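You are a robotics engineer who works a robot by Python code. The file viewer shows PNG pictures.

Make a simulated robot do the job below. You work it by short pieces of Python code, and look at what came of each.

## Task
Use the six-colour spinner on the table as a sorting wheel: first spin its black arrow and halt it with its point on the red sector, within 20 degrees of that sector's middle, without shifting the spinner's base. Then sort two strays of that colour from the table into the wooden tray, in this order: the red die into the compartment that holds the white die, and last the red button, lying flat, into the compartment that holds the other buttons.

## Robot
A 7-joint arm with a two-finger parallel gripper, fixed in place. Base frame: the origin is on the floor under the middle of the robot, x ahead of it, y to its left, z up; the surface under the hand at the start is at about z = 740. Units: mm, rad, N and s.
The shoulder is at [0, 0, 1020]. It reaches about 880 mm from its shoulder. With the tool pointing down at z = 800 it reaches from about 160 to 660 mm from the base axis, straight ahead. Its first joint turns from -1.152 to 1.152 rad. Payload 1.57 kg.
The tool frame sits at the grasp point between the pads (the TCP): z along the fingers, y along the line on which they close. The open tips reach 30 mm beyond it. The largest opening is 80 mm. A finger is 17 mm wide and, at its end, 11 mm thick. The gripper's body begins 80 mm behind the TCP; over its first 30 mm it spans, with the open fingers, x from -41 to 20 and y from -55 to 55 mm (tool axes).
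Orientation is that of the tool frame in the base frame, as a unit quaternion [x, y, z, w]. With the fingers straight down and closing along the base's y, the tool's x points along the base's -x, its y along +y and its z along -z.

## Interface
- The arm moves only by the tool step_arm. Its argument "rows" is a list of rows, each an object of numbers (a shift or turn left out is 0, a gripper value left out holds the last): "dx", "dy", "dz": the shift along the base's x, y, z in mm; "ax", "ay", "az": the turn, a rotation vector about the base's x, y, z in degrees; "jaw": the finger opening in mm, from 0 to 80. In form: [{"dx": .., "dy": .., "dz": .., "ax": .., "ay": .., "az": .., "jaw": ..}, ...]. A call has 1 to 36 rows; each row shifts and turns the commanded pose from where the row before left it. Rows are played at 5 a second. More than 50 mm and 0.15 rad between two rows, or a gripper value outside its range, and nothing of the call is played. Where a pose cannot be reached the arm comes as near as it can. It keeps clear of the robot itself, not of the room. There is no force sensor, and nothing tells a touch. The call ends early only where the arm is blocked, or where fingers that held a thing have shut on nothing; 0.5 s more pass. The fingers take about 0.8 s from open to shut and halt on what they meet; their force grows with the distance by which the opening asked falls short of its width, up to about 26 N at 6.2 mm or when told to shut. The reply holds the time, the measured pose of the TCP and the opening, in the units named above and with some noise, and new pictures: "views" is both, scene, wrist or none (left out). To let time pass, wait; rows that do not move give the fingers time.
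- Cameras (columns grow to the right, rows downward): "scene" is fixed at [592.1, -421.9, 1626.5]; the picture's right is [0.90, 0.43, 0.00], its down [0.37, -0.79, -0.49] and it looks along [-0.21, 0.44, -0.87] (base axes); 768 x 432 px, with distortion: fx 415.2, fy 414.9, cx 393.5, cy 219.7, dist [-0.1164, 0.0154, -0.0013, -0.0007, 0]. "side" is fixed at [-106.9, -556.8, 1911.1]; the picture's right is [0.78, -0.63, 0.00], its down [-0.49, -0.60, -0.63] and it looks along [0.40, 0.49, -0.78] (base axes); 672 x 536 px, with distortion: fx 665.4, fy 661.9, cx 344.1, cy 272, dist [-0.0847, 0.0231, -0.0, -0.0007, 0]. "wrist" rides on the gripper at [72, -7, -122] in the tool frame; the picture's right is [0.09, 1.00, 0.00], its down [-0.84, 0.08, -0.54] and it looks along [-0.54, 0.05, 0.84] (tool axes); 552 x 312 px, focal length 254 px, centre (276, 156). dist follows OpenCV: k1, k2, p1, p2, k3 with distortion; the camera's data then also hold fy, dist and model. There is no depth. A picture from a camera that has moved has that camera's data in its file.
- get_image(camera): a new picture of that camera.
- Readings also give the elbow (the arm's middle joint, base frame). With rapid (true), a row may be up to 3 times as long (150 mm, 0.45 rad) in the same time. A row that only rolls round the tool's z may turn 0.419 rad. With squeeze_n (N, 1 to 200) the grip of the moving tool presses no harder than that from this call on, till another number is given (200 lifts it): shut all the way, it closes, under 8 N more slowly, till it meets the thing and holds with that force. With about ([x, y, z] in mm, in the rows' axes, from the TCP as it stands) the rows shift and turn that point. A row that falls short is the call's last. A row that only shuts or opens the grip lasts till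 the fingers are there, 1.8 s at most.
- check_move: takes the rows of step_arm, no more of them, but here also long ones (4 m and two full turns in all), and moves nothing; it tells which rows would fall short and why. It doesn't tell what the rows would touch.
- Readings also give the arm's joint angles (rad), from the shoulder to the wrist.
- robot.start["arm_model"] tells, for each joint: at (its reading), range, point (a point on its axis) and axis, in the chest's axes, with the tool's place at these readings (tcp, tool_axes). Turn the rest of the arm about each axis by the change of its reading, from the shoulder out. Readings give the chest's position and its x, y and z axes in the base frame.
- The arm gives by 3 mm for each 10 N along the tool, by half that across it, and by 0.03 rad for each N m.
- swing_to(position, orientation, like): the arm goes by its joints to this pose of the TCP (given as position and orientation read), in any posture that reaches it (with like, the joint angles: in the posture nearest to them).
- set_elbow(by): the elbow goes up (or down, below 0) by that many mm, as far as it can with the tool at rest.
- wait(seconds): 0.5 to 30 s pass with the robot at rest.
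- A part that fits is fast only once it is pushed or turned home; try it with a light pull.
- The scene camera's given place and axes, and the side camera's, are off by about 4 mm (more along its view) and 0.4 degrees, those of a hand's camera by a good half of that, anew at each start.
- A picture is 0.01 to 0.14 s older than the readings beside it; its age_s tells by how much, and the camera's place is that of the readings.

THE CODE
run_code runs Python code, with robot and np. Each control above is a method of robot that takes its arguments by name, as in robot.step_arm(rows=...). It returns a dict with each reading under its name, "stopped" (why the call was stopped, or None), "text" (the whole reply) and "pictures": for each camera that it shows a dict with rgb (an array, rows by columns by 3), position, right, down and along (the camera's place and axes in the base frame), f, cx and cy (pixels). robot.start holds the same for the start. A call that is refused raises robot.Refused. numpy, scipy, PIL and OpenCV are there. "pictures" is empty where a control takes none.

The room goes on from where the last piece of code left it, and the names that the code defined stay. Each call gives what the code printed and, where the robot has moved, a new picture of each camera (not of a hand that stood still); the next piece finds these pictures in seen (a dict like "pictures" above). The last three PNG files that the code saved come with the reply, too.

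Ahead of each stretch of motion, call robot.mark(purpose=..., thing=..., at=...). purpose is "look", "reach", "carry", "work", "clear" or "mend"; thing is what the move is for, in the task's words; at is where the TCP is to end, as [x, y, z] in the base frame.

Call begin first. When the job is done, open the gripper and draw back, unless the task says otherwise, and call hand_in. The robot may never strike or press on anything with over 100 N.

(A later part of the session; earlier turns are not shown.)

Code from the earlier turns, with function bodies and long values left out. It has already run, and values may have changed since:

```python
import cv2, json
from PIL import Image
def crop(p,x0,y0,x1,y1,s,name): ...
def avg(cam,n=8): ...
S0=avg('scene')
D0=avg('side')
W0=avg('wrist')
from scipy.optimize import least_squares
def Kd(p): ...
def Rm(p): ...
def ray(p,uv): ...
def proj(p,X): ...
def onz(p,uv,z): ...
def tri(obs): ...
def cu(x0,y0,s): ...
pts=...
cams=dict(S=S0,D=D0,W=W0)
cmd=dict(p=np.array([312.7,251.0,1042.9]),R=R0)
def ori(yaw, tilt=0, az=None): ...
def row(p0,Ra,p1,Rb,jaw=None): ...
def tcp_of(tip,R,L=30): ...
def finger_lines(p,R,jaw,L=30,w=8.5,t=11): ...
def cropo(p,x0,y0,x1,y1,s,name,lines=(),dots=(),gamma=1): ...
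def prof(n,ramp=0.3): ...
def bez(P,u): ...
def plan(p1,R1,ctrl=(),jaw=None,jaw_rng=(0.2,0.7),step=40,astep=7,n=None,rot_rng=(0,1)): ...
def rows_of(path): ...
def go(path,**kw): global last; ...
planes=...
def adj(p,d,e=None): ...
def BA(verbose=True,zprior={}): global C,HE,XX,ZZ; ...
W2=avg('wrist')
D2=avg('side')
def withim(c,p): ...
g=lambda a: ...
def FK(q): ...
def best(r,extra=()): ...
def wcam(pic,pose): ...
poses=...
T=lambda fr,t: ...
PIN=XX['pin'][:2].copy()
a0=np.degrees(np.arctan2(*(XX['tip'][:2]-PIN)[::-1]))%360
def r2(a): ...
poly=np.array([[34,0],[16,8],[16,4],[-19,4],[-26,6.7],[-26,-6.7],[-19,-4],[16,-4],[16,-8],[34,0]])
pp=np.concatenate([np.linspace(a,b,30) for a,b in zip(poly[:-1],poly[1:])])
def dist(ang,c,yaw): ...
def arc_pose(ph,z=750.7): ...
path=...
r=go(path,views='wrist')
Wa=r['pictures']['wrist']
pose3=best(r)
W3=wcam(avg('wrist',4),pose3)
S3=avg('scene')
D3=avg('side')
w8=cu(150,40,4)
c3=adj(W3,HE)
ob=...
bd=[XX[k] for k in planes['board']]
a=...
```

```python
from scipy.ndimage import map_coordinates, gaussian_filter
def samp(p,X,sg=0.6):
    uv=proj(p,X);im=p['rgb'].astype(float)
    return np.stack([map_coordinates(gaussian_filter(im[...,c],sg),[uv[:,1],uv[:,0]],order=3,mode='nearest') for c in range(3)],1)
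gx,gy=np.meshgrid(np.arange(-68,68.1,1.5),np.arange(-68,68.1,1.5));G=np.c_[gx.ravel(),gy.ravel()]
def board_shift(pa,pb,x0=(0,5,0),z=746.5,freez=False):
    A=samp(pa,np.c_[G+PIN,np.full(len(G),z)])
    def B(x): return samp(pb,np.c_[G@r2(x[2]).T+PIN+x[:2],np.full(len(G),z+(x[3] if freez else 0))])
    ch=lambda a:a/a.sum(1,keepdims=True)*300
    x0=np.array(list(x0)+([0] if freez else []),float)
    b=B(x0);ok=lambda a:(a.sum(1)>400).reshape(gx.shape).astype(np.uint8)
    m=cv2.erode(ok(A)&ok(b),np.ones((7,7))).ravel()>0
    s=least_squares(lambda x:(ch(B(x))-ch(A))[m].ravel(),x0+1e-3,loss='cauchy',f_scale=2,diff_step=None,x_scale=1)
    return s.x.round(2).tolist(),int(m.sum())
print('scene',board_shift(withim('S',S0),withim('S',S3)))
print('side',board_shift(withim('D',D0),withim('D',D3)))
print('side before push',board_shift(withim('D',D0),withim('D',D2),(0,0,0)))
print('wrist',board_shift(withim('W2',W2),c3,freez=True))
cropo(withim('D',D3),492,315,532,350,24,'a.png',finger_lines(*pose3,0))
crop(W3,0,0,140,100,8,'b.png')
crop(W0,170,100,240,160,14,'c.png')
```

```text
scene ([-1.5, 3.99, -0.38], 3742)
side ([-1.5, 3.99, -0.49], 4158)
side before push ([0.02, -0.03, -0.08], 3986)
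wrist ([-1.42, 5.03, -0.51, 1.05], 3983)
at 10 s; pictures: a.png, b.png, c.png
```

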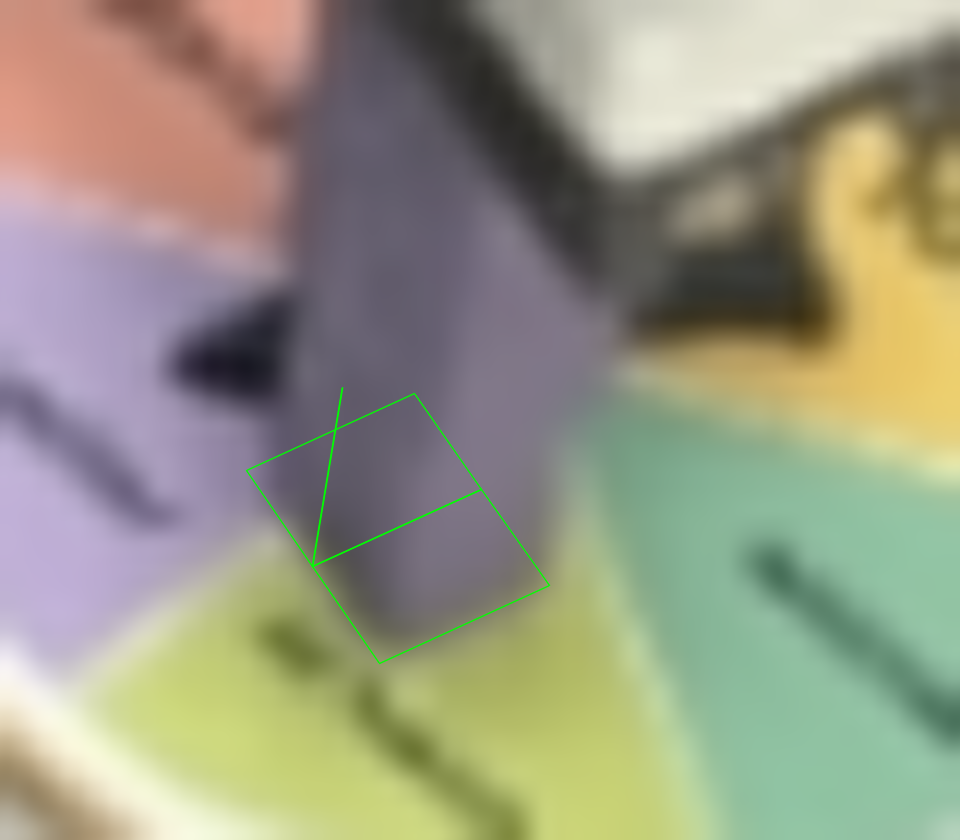

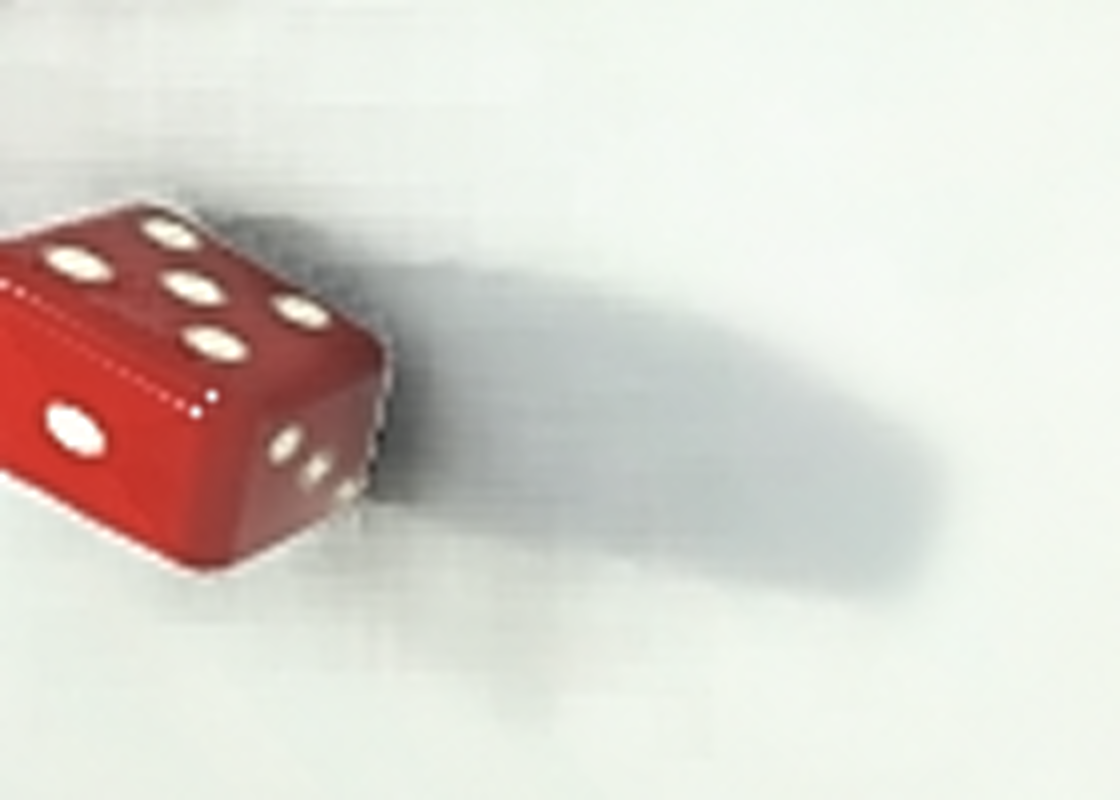

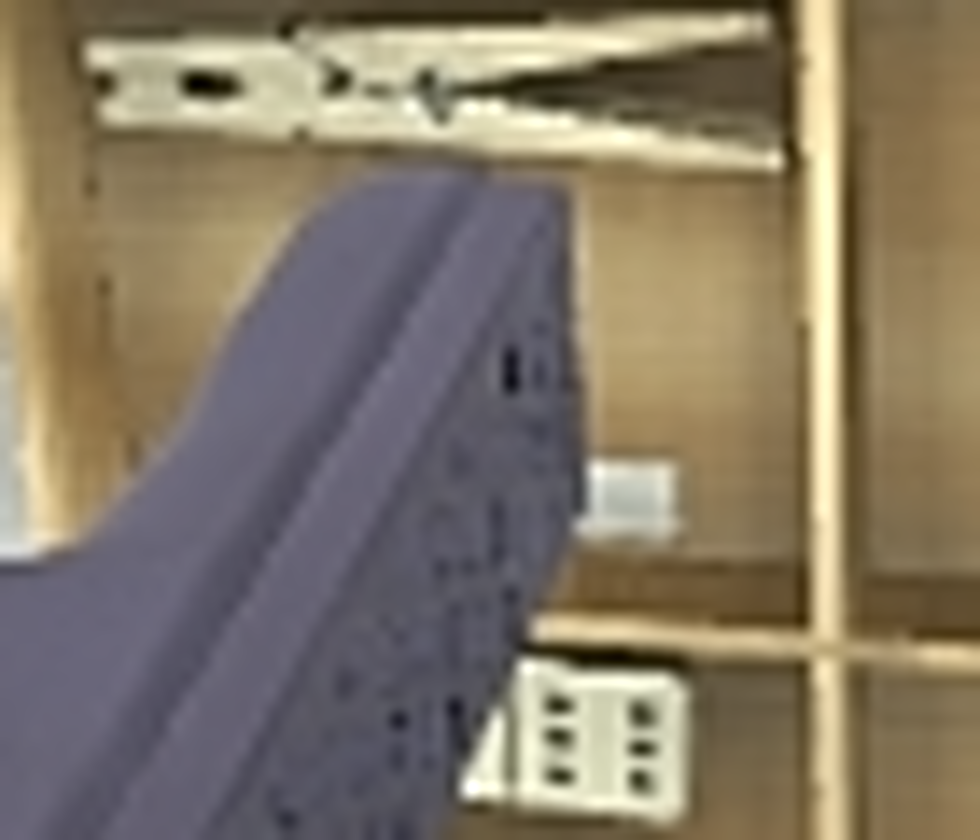

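```python
PIN2=PIN+[-1.5,4.0]
def arc2(ph,rad=25,z=752.2):
    yaw=np.interp(ph,[100,178],[-30,-16]);tl=np.interp(ph,[150,178],[5,6])
    R=ori(yaw,tl,-14);c=PIN2+r2(ph)@[rad,0]-r2(yaw)@[7.5,8.5]
    return (tcp_of([c[0],c[1],z],R),R,None)
path=[arc2(182,18,752.2),arc2(177,22),arc2(170)]+[arc2(ph) for ph in [164,158,152,146,141,137,134,133]]
print([np.round(list(x.values()),1).tolist() for x in rows_of(path)])
print(robot.check_move(rows=rows_of(path+[arc2(100)]))['text'])
robot.mark(purpose='work',thing="spinner's black arrow",at=arc2(100)[0].round(1).tolist())
r=go(path)
pose4=best(r);W4=wcam(avg('wrist',4),pose4);S4=avg('scene');D4=avg('side');c4=adj(W4,HE)
print('tip',pose4[0]+pose4[1].apply([0,0,30]))
print('scene',board_shift(withim('S',S0),withim('S',S4)))
print('side',board_shift(withim('D',D0),withim('D',D4)))
print('wrist',board_shift(withim('W2',W2),c4,freez=True))
crop(W4,200,70,360,190,7,'a.png')
```

```text
[[-1.9, -0.6, 1.5, 0.3, 0.4, 0.0], [-4.0, 1.8, 0.0, 0.0, 0.0, -0.2], [-2.7, 3.4, 0.0, 0.2, 0.2, -1.2], [0.6, 2.7, 0.0, 0.2, 0.2, -1.1], [0.9, 2.6, 0.0, 0.2, 0.2, -1.1], [1.1, 2.5, 0.0, 0.1, 0.2, -1.1], [1.3, 2.4, 0.0, 0.1, 0.0, -1.1], [1.2, 1.9, 0.0, 0.1, -0.0, -0.9], [1.1, 1.4, 0.0, 0.1, -0.0, -0.7], [0.9, 1.0, 0.0, 0.0, -0.0, -0.5], [0.3, 0.3, 0.0, 0.0, -0.0, -0.2]]
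every row is in reach
time: 12.5
position: [640.3, -151.9, 783.0]
orientation: [0.209, 0.977, -0.002, 0.043]
grip_width: 0.0
joint angles: [0.232, 1.246, 0.105, 0.63, -0.003, 1.075, 0.19]
elbow: [354.4, -81.9, 1093.3]
joints allow a turn about the tool's z of: [2.793, -3.142]
chest position: [-0.7, -0.7, 1020.3]
chest axes: [[1.0, 0.0, 0.0], [0.0, 1.0, 0.0], [0.0, 0.0, 1.0]]
stopped None cmd [ 639.8 -152.3  782.1] err [0.5 0.4 0.9] rot err [-0.04, 0.08, -0.08]
tip [ 643.  -152.6  752.2]
scene ([-1.47, 4.09, -0.55], 3930)
side ([-1.43, 4.14, -0.61], 4715)
wrist ([-2.56, 4.79, -0.55, 1.44], 3585)
at 12 s; pictures: scene, wrist, side, a.png
```

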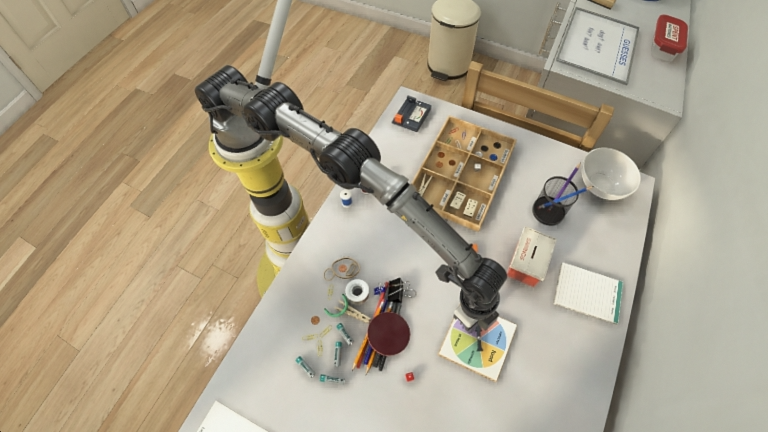

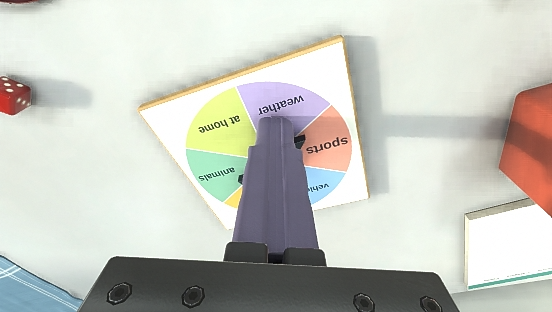

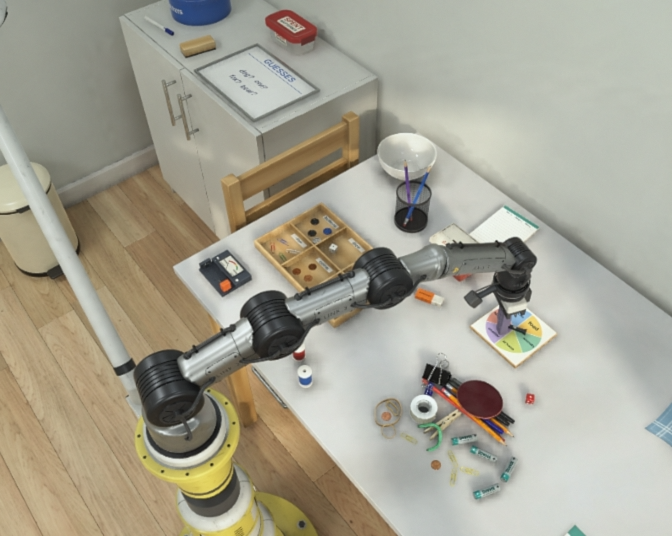

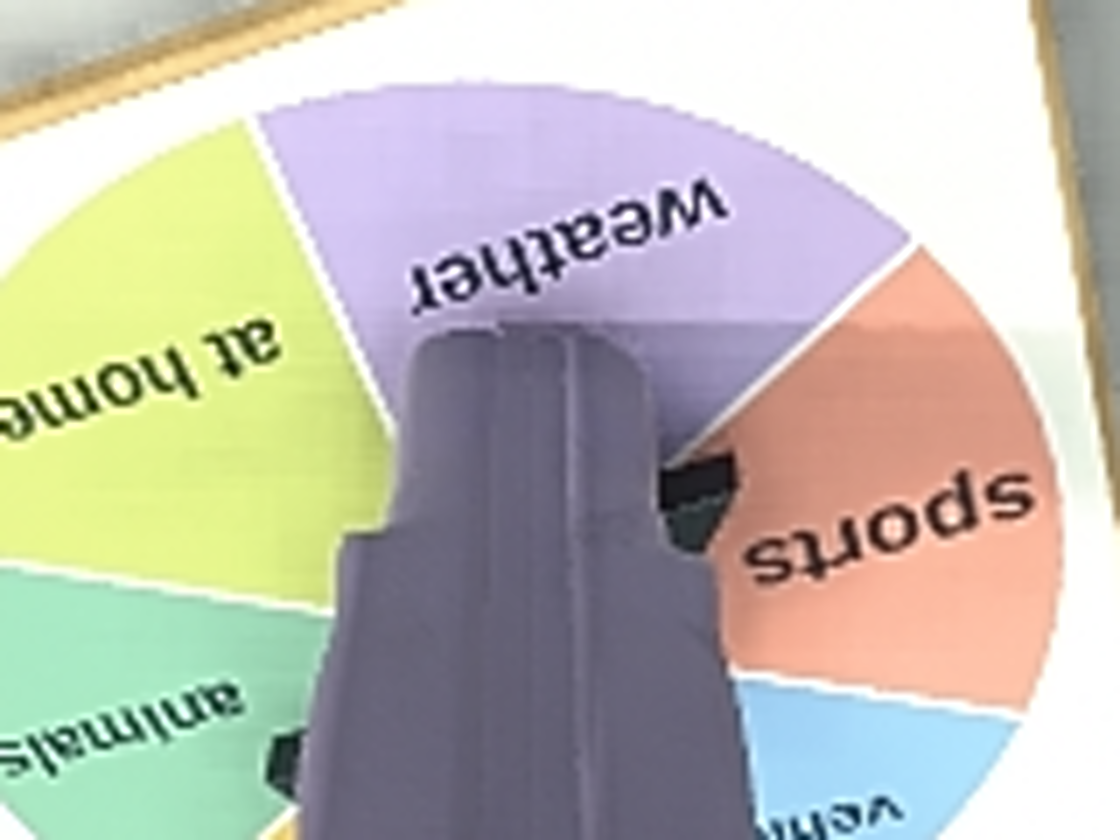

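```python
def rect(p,c,z,half=70,s=5):
    u=(np.arange(2*half*s)+.5)/s-half
    gx_,gy_=np.meshgrid(u,-u)
    X=np.c_[gx_.ravel()+c[0],gy_.ravel()+c[1],np.full(gx_.size,z)]
    uv=proj(p,X).astype(np.float32).reshape(*gx_.shape,2)
    return cv2.remap(p['rgb'],uv[...,0],uv[...,1],cv2.INTER_CUBIC)
w9=cu(200,70,7)
t=onz(c4,w9(739,490),755.6)[:2]-(PIN+[-2.56,4.79]);print(t,np.linalg.norm(t),np.degrees(np.arctan2(t[1],t[0])))
Image.fromarray(np.hstack([rect(withim('S',S4),PIN2,754.2),rect(withim('D',D4),PIN2,754.2)])).save('a.png')
```

```text
[-13.8  30.2] 33.18636088350791 114.60647984437973
at 12 s; pictures: a.png
```

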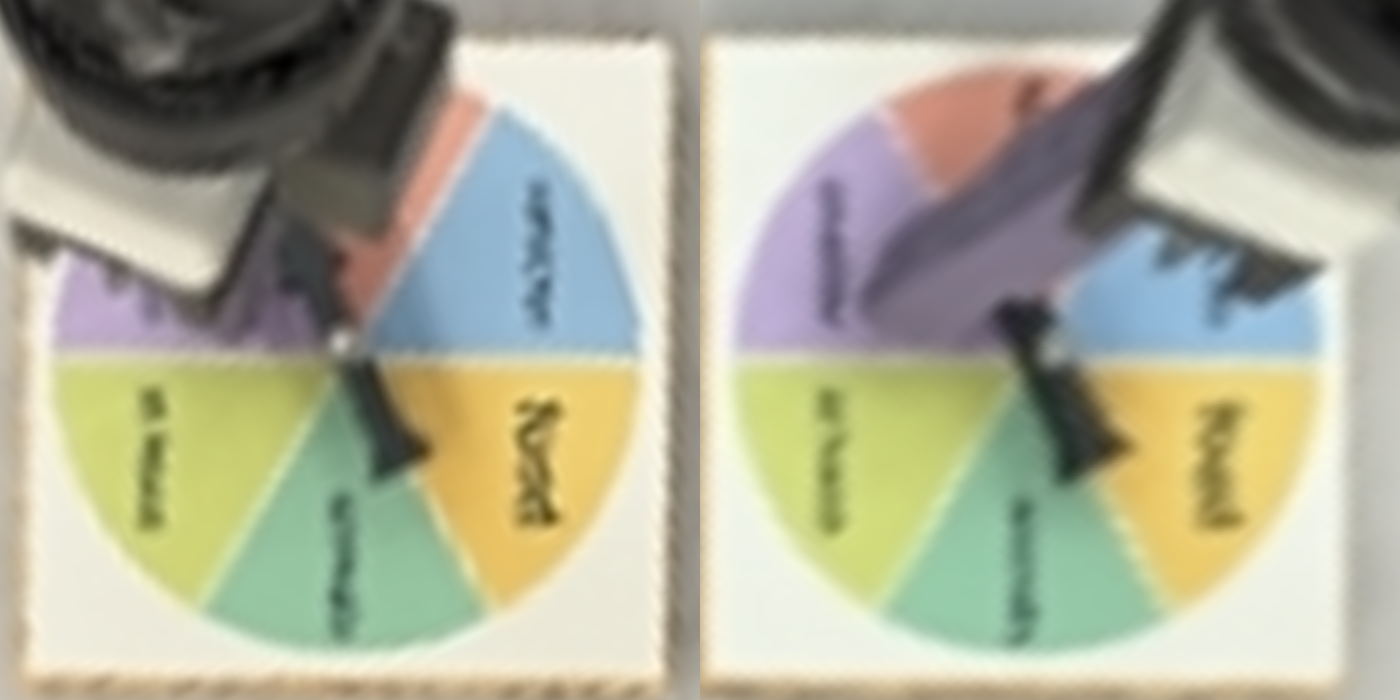

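```python
path=[arc2(ph,z=752.4) for ph in [130,126,122,118,114.5,111.5,109,107.5,106.5]]
robot.mark(purpose='work',thing="spinner's black arrow",at=path[-1][0].round(1).tolist())
r=go(path)
pose5=best(r);W5=wcam(avg('wrist',4),pose5);S5=avg('scene');D5=avg('side');c5=adj(W5,HE)
print('tip',pose5[0]+pose5[1].apply([0,0,30]))
print('scene',board_shift(withim('S',S0),withim('S',S5)))
print('side',board_shift(withim('D',D0),withim('D',D5)))
print('wrist',board_shift(withim('W2',W2),c5,freez=True))
Image.fromarray(np.hstack([rect(withim('S',S5),PIN2,754.2),rect(withim('D',D5),PIN2,754.2)])).save('a.png')
dc=XX['die'][:2]
Image.fromarray(np.hstack([rect(withim('S',S5),dc,754.5,20,10),rect(withim('D',D5),dc,754.5,20,10),rect(c3,dc,755.5,20,10)])).save('b.png')
```

```text
time: 14.5
position: [650.8, -144.4, 781.2]
orientation: [0.247, 0.968, -0.002, 0.044]
grip_width: 0.0
joint angles: [0.216, 1.297, 0.07, 0.571, -0.009, 1.115, 0.286]
elbow: [355.6, -79.6, 1080.8]
joints allow a turn about the tool's z of: [2.618, -3.142]
chest position: [-0.7, -0.7, 1020.3]
chest axes: [[1.0, 0.0, 0.0], [0.0, 1.0, 0.0], [0.0, 0.0, 1.0]]
stopped None cmd [ 649.4 -145.7  782.3] err [ 1.4  1.3 -1.1] rot err [-0.28, 0.03, 0.19]
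tip [ 652.6 -145.2  751.7]
scene ([-1.4, 4.13, -0.58], 4174)
side ([-1.41, 4.13, -0.6], 5080)
wrist ([-1.97, 4.88, -0.44, -0.21], 3333)
at 15 s; pictures: scene, wrist, side, a.png, b.png
```

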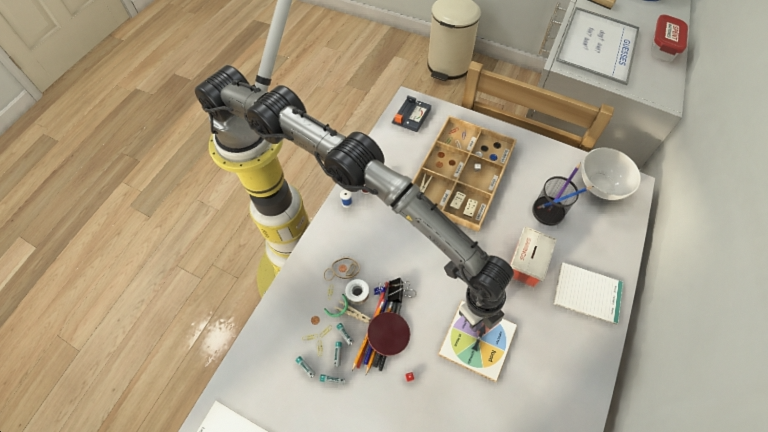

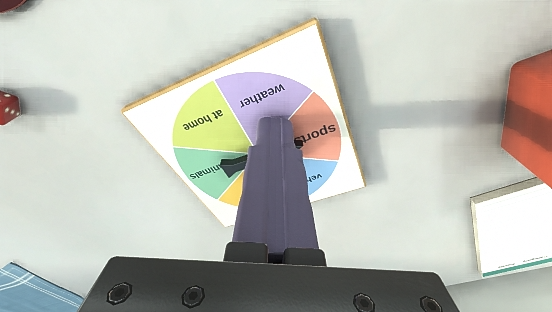

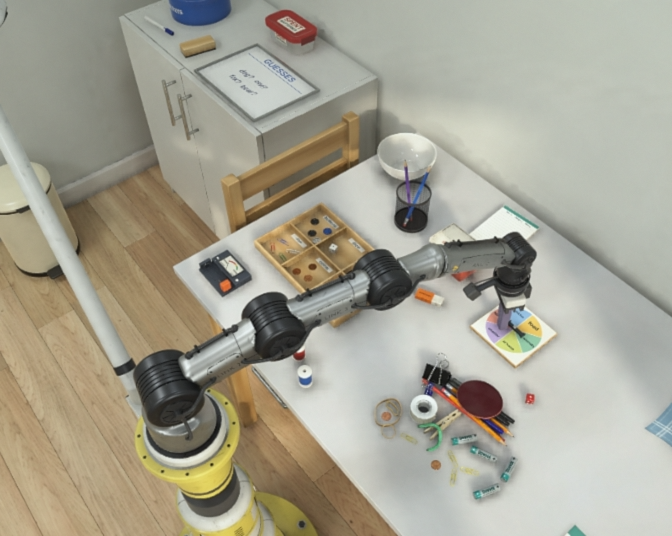

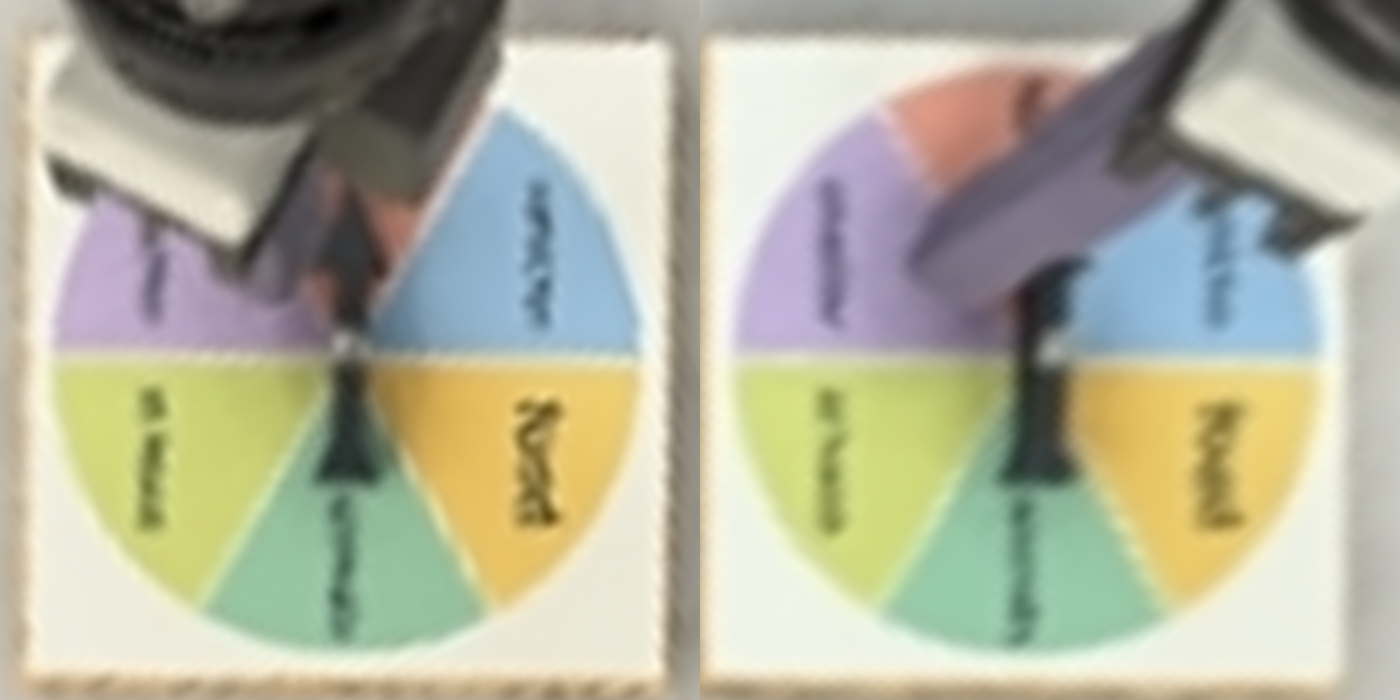

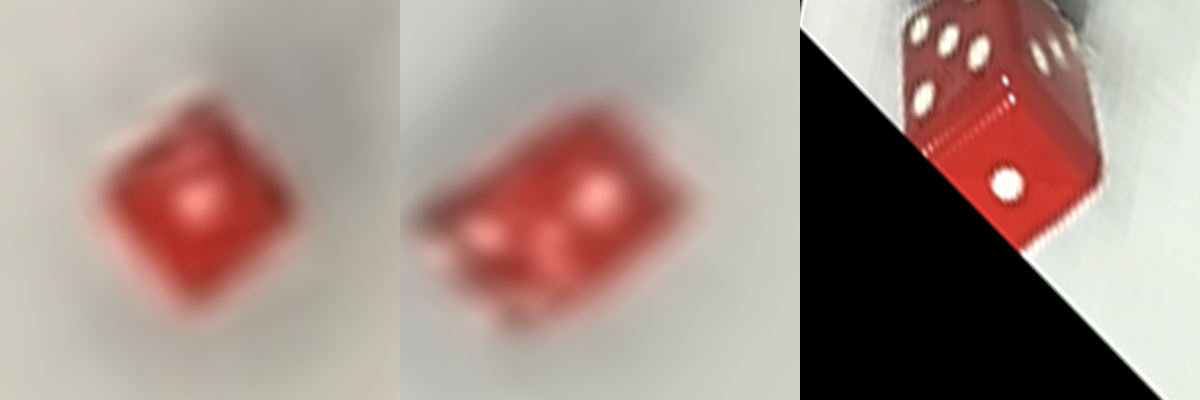

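```python
p1=cmd['p']+[-8,0,28]
robot.mark(purpose='clear',thing="spinner's black arrow",at=p1.round(1).tolist())
r=go(plan(p1,cmd['R'],ctrl=[cmd['p']+[-5,0,8]],n=4))
Rd=ori(-54)
hov=tcp_of([570.3,-298.6,785],Rd)
path=plan(hov,Rd,ctrl=[cmd['p']+[-15,-20,25],hov+[4,8,35]],jaw=40,jaw_rng=(.1,.7),step=28)
print(len(path),robot.check_move(rows=rows_of(path))['text'])
robot.mark(purpose='reach',thing='red die',at=[570.3,-298.6,772])
r=go(path)
pose6=best(r);W6=wcam(avg('wrist',6),pose6);S6=avg('scene');D6=avg('side');c6=adj(W6,HE)
print('tip',pose6[0]+pose6[1].apply([0,0,30]))
print('scene',board_shift(withim('S',S0),withim('S',S6)))
Image.fromarray(np.hstack([rect(withim('S',S6),PIN2,754.2),rect(c6,dc,754.5,35,10)])).save('a.png')
cropo(c6,200,40,360,170,7,'b.png',finger_lines(*pose6,r['grip_width']),[XX['die']])
```

```text
time: 15.8
position: [642.2, -145.1, 809.9]
orientation: [0.247, 0.968, -0.002, 0.044]
grip_width: 0.0
joint angles: [0.222, 1.196, 0.099, 0.653, -0.007, 1.105, 0.281]
elbow: [349.8, -77.7, 1109.8]
joints allow a turn about the tool's z of: [2.618, -3.142]
chest position: [-0.7, -0.7, 1020.3]
chest axes: [[1.0, 0.0, 0.0], [0.0, 1.0, 0.0], [0.0, 0.0, 1.0]]
stopped None cmd [ 641.4 -145.7  810.3] err [ 0.8  0.6 -0.4] rot err [-0.28, 0.03, 0.19]
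9 every row is in reach
time: 18.0
position: [571.3, -301.4, 812.5]
orientation: [0.453, 0.892, -0.001, 0.0]
grip_width: 40.1
joint angles: [0.483, 1.248, 0.058, 0.59, -0.002, 1.248, 0.457]
elbow: [320.5, -167.9, 1098.4]
joints allow a turn about the tool's z of: [2.443, -3.316]
chest position: [-0.7, -0.7, 1020.3]
chest axes: [[1.0, 0.0, 0.0], [0.0, 1.0, 0.0], [0.0, 0.0, 1.0]]
stopped None cmd [ 570.3 -298.6  815. ] err [ 1.  -2.8 -2.5] rot err [-0.1, 0.05, 0.15]
tip [ 571.  -300.4  782.7]
scene ([-1.45, 4.13, -0.51], 5381)
at 18 s; pictures: scene, wrist, side, a.png, b.png
```

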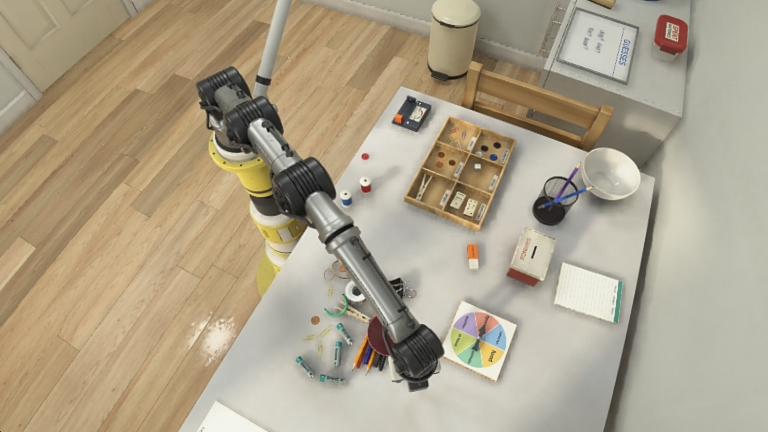

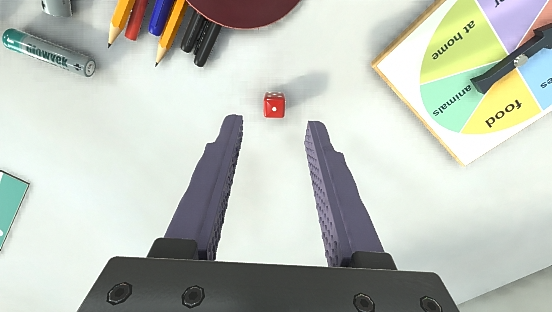

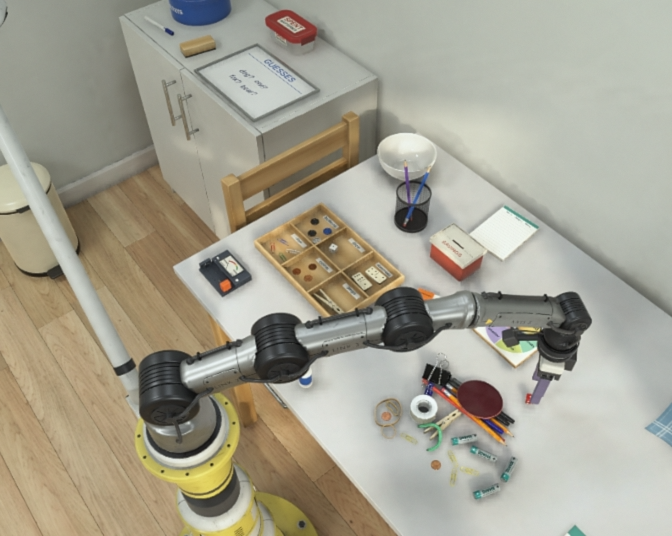

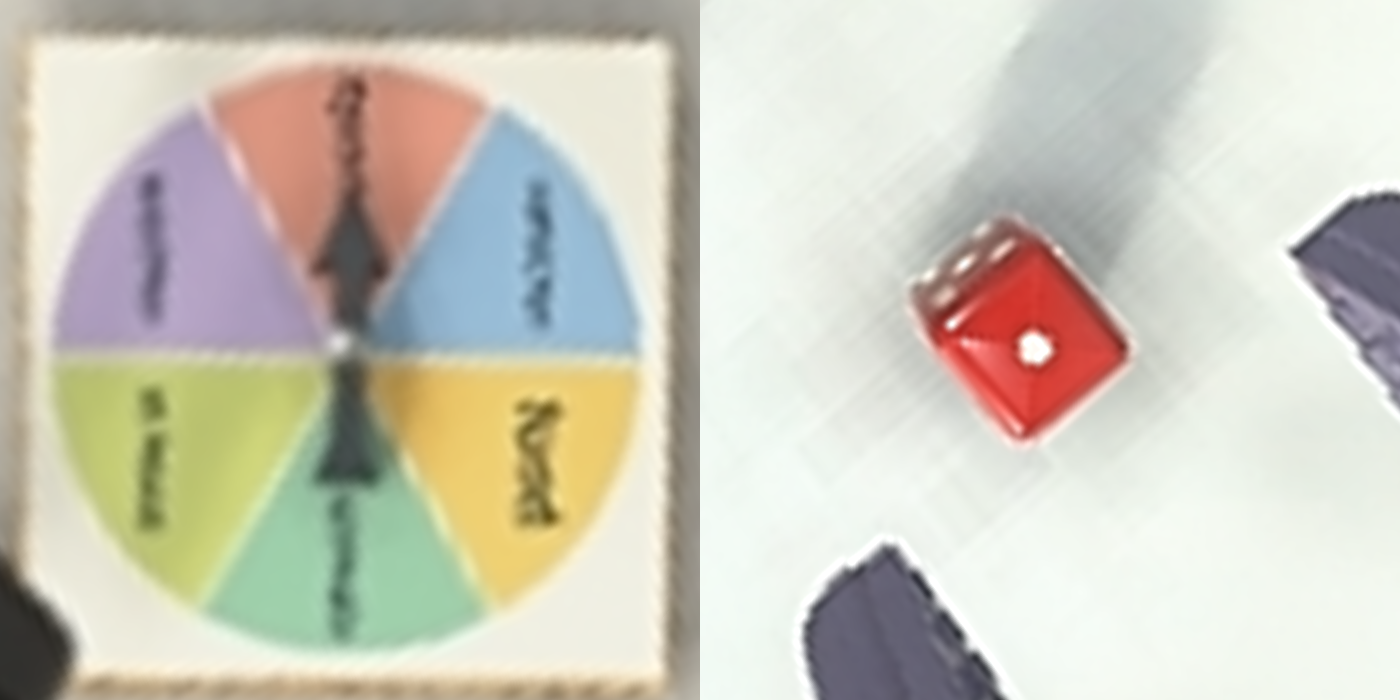

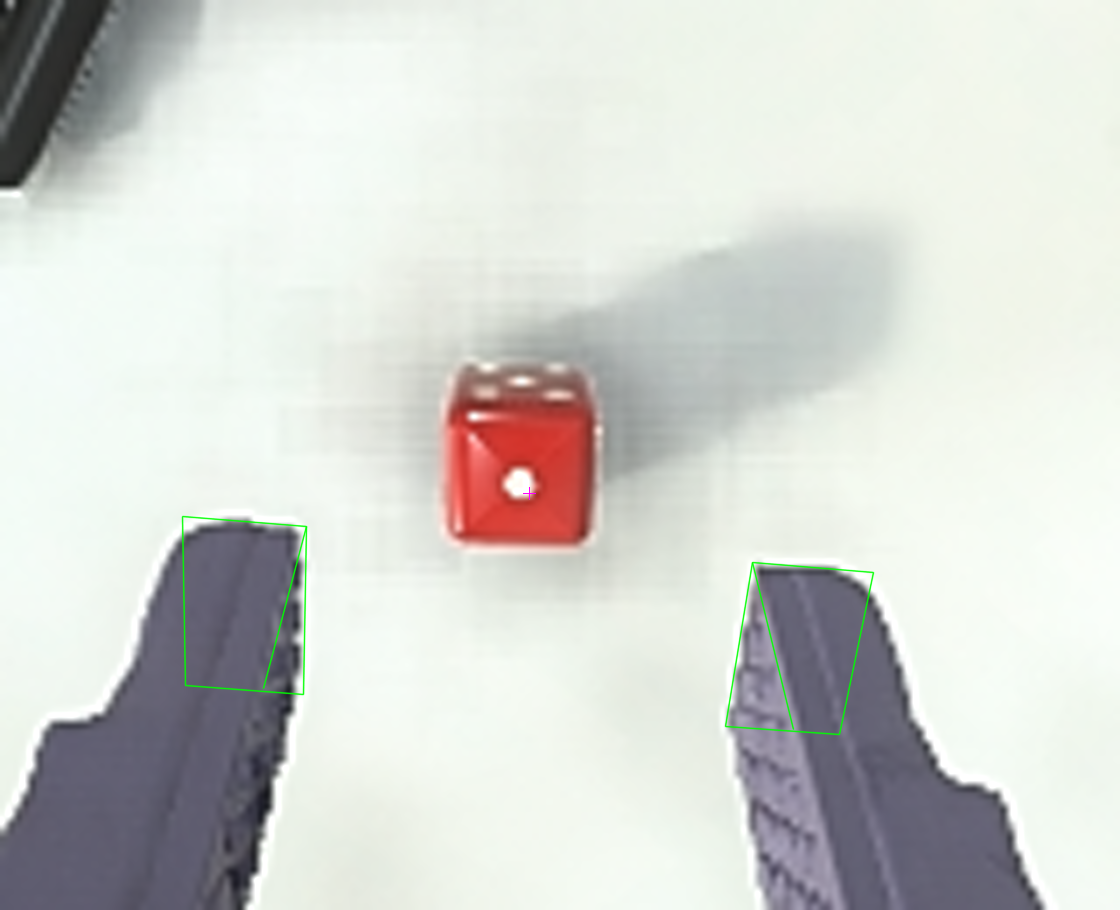

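```python
Rd=ori(-50.5)
g=tcp_of([569.0,-298.2,744.5],Rd)
robot.mark(purpose='reach',thing='red die',at=g.round(1).tolist())
r=go(plan(g,Rd,jaw=32,jaw_rng=(0,.8),n=5))
pose7=best(r);W7=wcam(avg('wrist',6),pose7);c7=adj(W7,HE)
print('tip',pose7[0]+pose7[1].apply([0,0,30]))
cropo(c7,200,60,400,190,6,'b.png',finger_lines(*pose7,r['grip_width']),[XX['die']])
```

```text
time: 19.6
position: [569.2, -300.3, 772.0]
orientation: [0.427, 0.904, -0.001, 0.0]
grip_width: 31.1
joint angles: [0.483, 1.295, 0.082, 0.585, -0.002, 1.182, 0.401]
elbow: [321.5, -170.1, 1078.0]
joints allow a turn about the tool's z of: [2.618, -3.316]
chest position: [-0.7, -0.7, 1020.3]
chest axes: [[1.0, 0.0, 0.0], [0.0, 1.0, 0.0], [0.0, 0.0, 1.0]]
stopped None cmd [ 569.  -298.2  774.5] err [ 0.2 -2.1 -2.5] rot err [-0.1, 0.05, -0.07]
tip [ 569.5 -299.6  742.4]
at 20 s; pictures: scene, wrist, side, b.png
```

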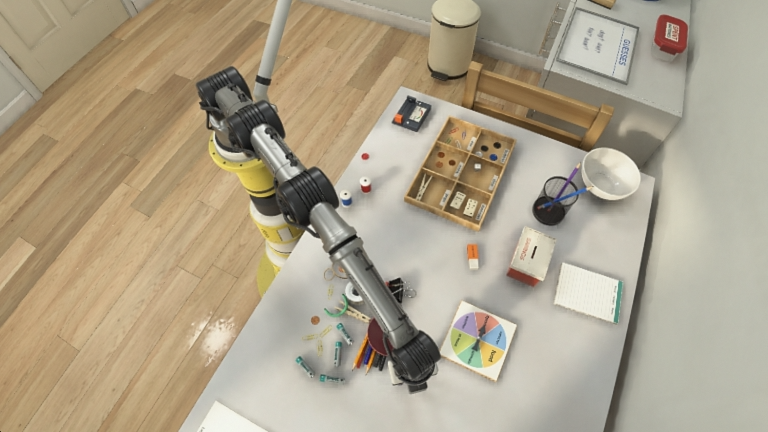

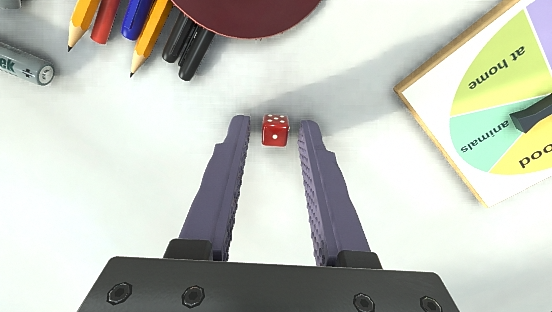

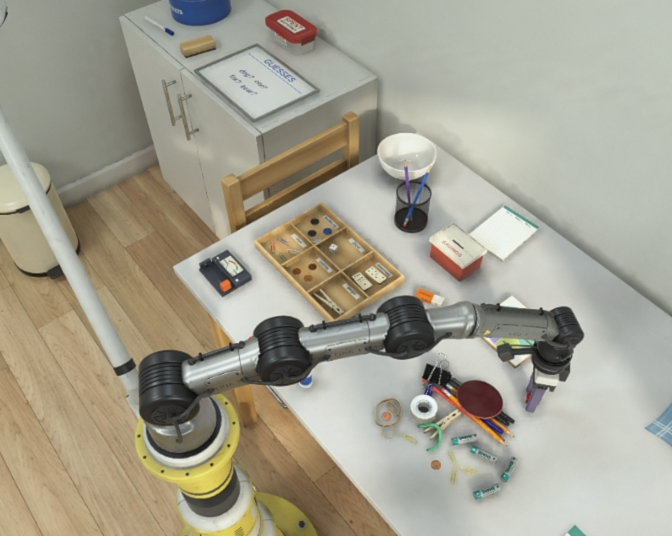

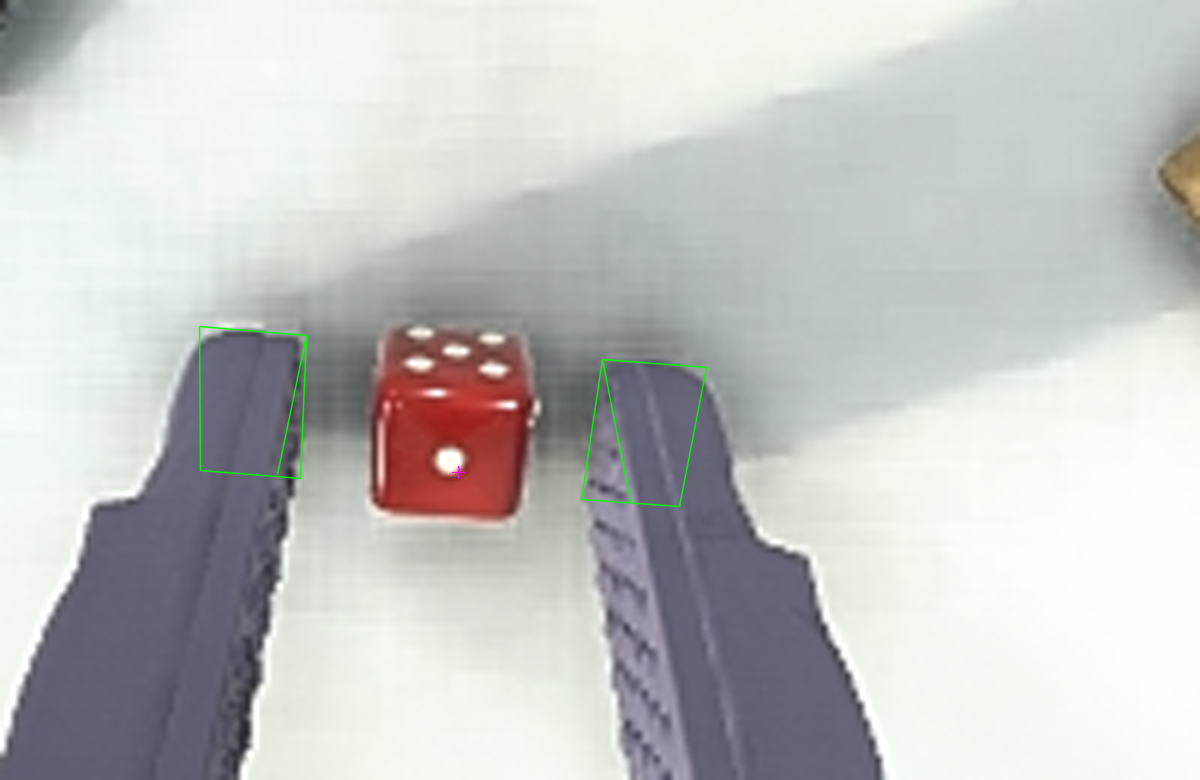

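```python
robot.mark(purpose='reach',thing='red die',at=cmd['p'].round(1).tolist())
r=go([(cmd['p'],cmd['R'],0)],squeeze_n=12)
W8=avg('wrist',3);pose8=best(r)
if 11<r['grip_width']<18:
    Rp=ori(-10)
    hov=tcp_of([535,216,785],Rp)
    path=plan(hov,Rp,ctrl=[cmd['p']+[-5,3,150],hov+[15,-60,110]],step=42)
    print(len(path),robot.check_move(rows=rows_of(path))['text'])
    robot.mark(purpose='carry',thing='red die',at=[535,216,776])
    r=go(path)
    pose9=best(r);W9=wcam(avg('wrist',6),pose9);c9=adj(W9,HE);S9=avg('scene');D9=avg('side')
    print('tip',pose9[0]+pose9[1].apply([0,0,30]))
    cropo(c9,130,0,500,220,3.5,'b.png',finger_lines(*pose9,r['grip_width']),[XX[k] for k in ['t3','t4','x1','x2','wdie','bblue','bk1','bk2','c3']]+[[535,216,742]])
    crop(W8,200,60,400,190,4,'a.png')
```

```text
time: 21.4
position: [569.1, -300.3, 772.1]
orientation: [0.427, 0.904, -0.001, 0.0]
grip_width: 15.4
joint angles: [0.483, 1.295, 0.082, 0.585, -0.002, 1.182, 0.401]
elbow: [321.5, -170.1, 1078.0]
joints allow a turn about the tool's z of: [2.618, -3.316]
chest position: [-0.7, -0.7, 1020.3]
chest axes: [[1.0, 0.0, 0.0], [0.0, 1.0, 0.0], [0.0, 0.0, 1.0]]
stopped None cmd [ 569.  -298.2  774.5] err [ 0.1 -2.1 -2.4] rot err [-0.1, 0.05, -0.07]
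18 every row is in reach
time: 25.4
position: [535.6, 218.5, 814.3]
orientation: [0.089, 0.996, -0.001, -0.001]
grip_width: 15.4
joint angles: [-0.386, 0.888, 0.293, 1.005, -0.002, 0.955, 0.564]
elbow: [302.2, 120.4, 1183.3]
joints allow a turn about the tool's z of: [2.443, -3.491]
chest position: [-0.7, -0.7, 1020.3]
chest axes: [[1.0, 0.0, 0.0], [0.0, 1.0, 0.0], [0.0, 0.0, 1.0]]
stopped None cmd [535. 216. 815.] err [ 0.6  2.5 -0.7] rot err [-0.1, 0.12, -0.21]
tip [536.2 217.9 784.9]
at 25 s; pictures: scene, wrist, side, b.png, a.png
```

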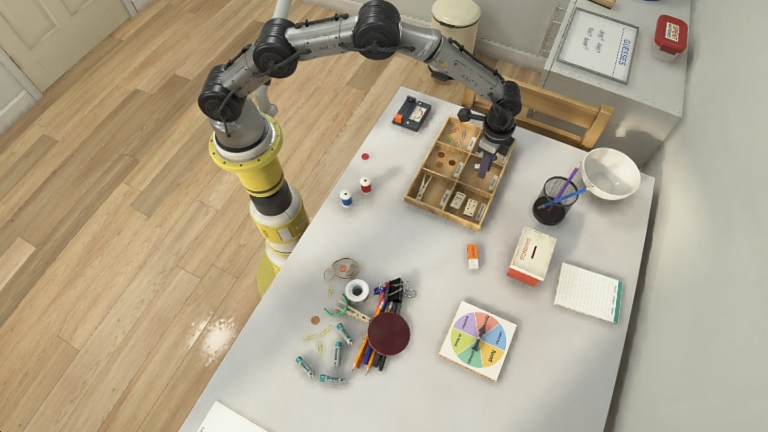

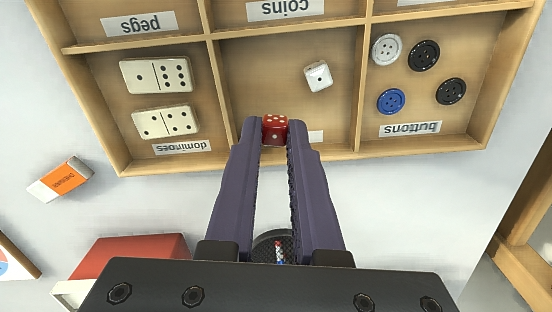

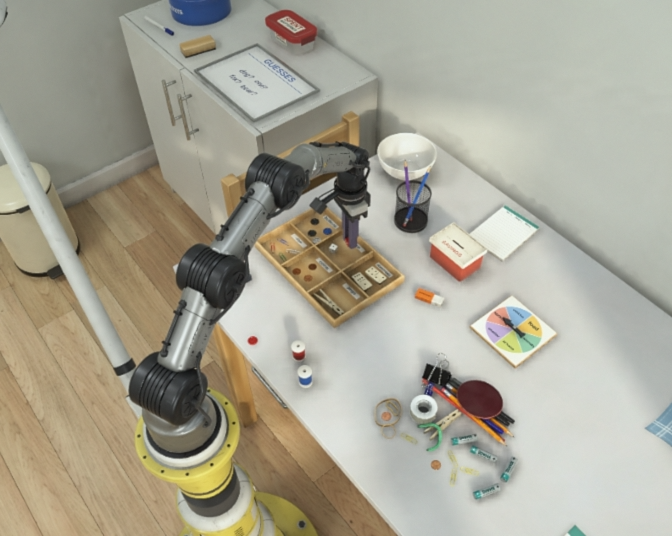

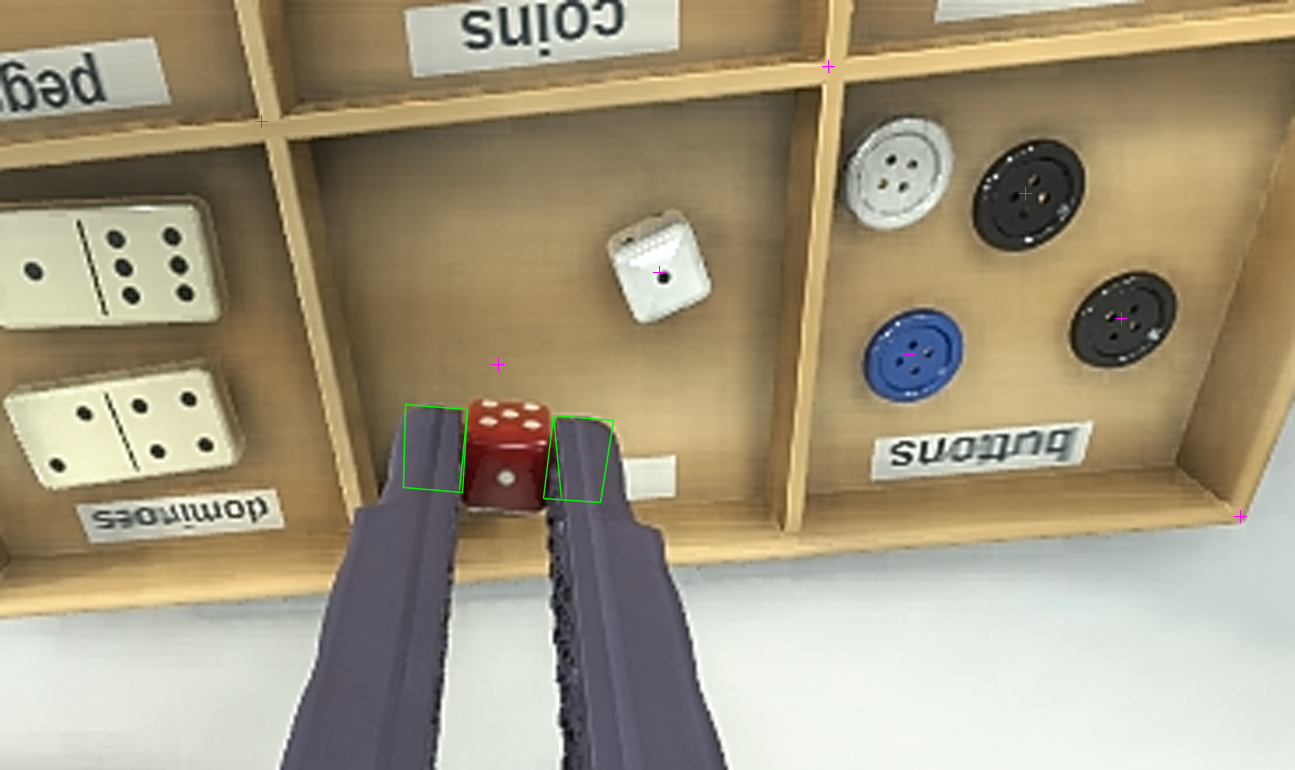

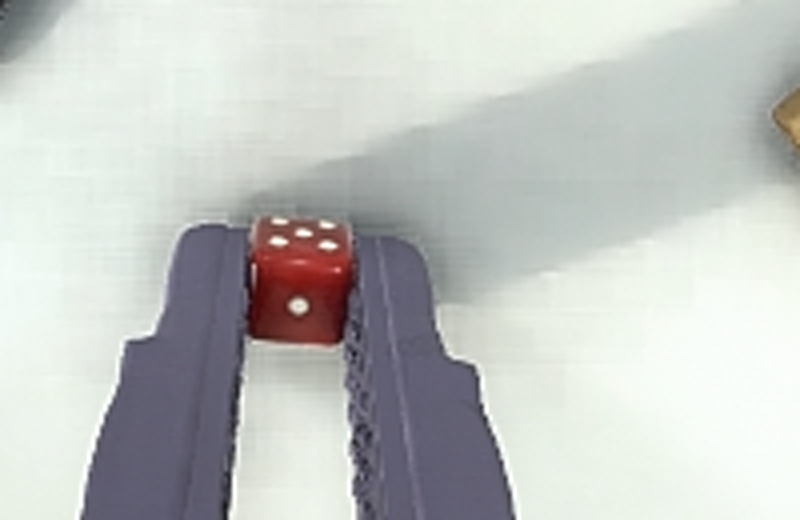

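```python
for k,Wk,po in [('W3',W3,pose3),('W6',W6,pose6),('W7',W7,pose7),('W9',W9,pose9)]: cams[k]=Wk;poses[k]=po
pts['die'].update(W3=cu(0,0,8)(75,428),W6=cu(200,40,7)(520,483),W7=cu(200,60,6)(450,460))
wa=cu(130,0,3.5)
for k,uv in dict(wdie=wa(663,277),bblue=wa(913.5,357),bk1=wa(1029,197),bk2=wa(1124,321),x1=wa(273,128),x2=wa(835,72),t3=wa(1246,522)).items(): pts[k]['W9']=uv
BA(False)
for k in ['die','wdie','btn','bblue','bk1','bk2','x1','x2','t3']: print(k,XX[k])
print('white button',onz(C['W9'],wa(898,174),ZZ['but']))
print('label',[onz(C['W9'],wa(*u),742) for u in [(873,440),(1093,421),(1085,462),(871,481)]])
print('floor corner',onz(C['W9'],wa(1179,464),742))
Image.fromarray(rect(withim('W9',W9),[530,280],743,110,4)).save('a.png')
```

```text
rms 0.6519644182699431 max 3.6543832684445277
S [-0.23, -0.02, -0.43, 0.11, 0.06, 0.24] 
D [0.26, 1.31, 4.78, -0.11, 0.04, -0.11] 
HE [1.44, -3.72, 2.95, -0.05, 0.2, -0.4] [0.44, 0.48, 0.77, 0.12, 0.11, 0.1]
W [0.03, 0.27, 0.46, 0.06, -0.03, 0.01]
W1 [-0.04, 0.1, -0.3, 0.0, 0.05, -0.05]
W2 [0.0, -0.12, -0.09, -0.01, -0.02, -0.02]
W3 [-0.6, 0.07, -0.14, 0.02, 0.05, -0.05]
W6 [0.37, 0.04, 0.08, 0.0, -0.05, 0.01]
W7 [0.43, -0.04, 0.16, -0.01, -0.04, 0.01]
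W9 [-0.23, -0.33, -0.1, -0.06, 0.04, -0.0]
board 746.42 +- 1.04
rim 760.19 +- 1.03
arrow 754.11 +- 1.1
coin 743.35 +- 1.09
but 744.19 +- 1.17
die [ 569.7 -298.7  753.6]
wdie [513.6 250.1 758.3]
btn [228.7 163.9 739.5]
bblue [540.5 307.1 744.2]
bk1 [508.5 325.1 744.2]
bk2 [536.4 351.1 744.2]
x1 [480.5 181.2 759.7]
x2 [480.8 279.2 759.7]
t3 [579.9 380.3 760.2]
white button [501.7 298.3 744.2]
label [array([561.2, 301.6, 742. ]), array([561. , 351.9, 742. ]), array([571.7, 352.8, 742. ]), array([572.3, 302.5, 742. ])]
floor corner [574.3 375.3 742. ]
at 25 s; pictures: a.png
```

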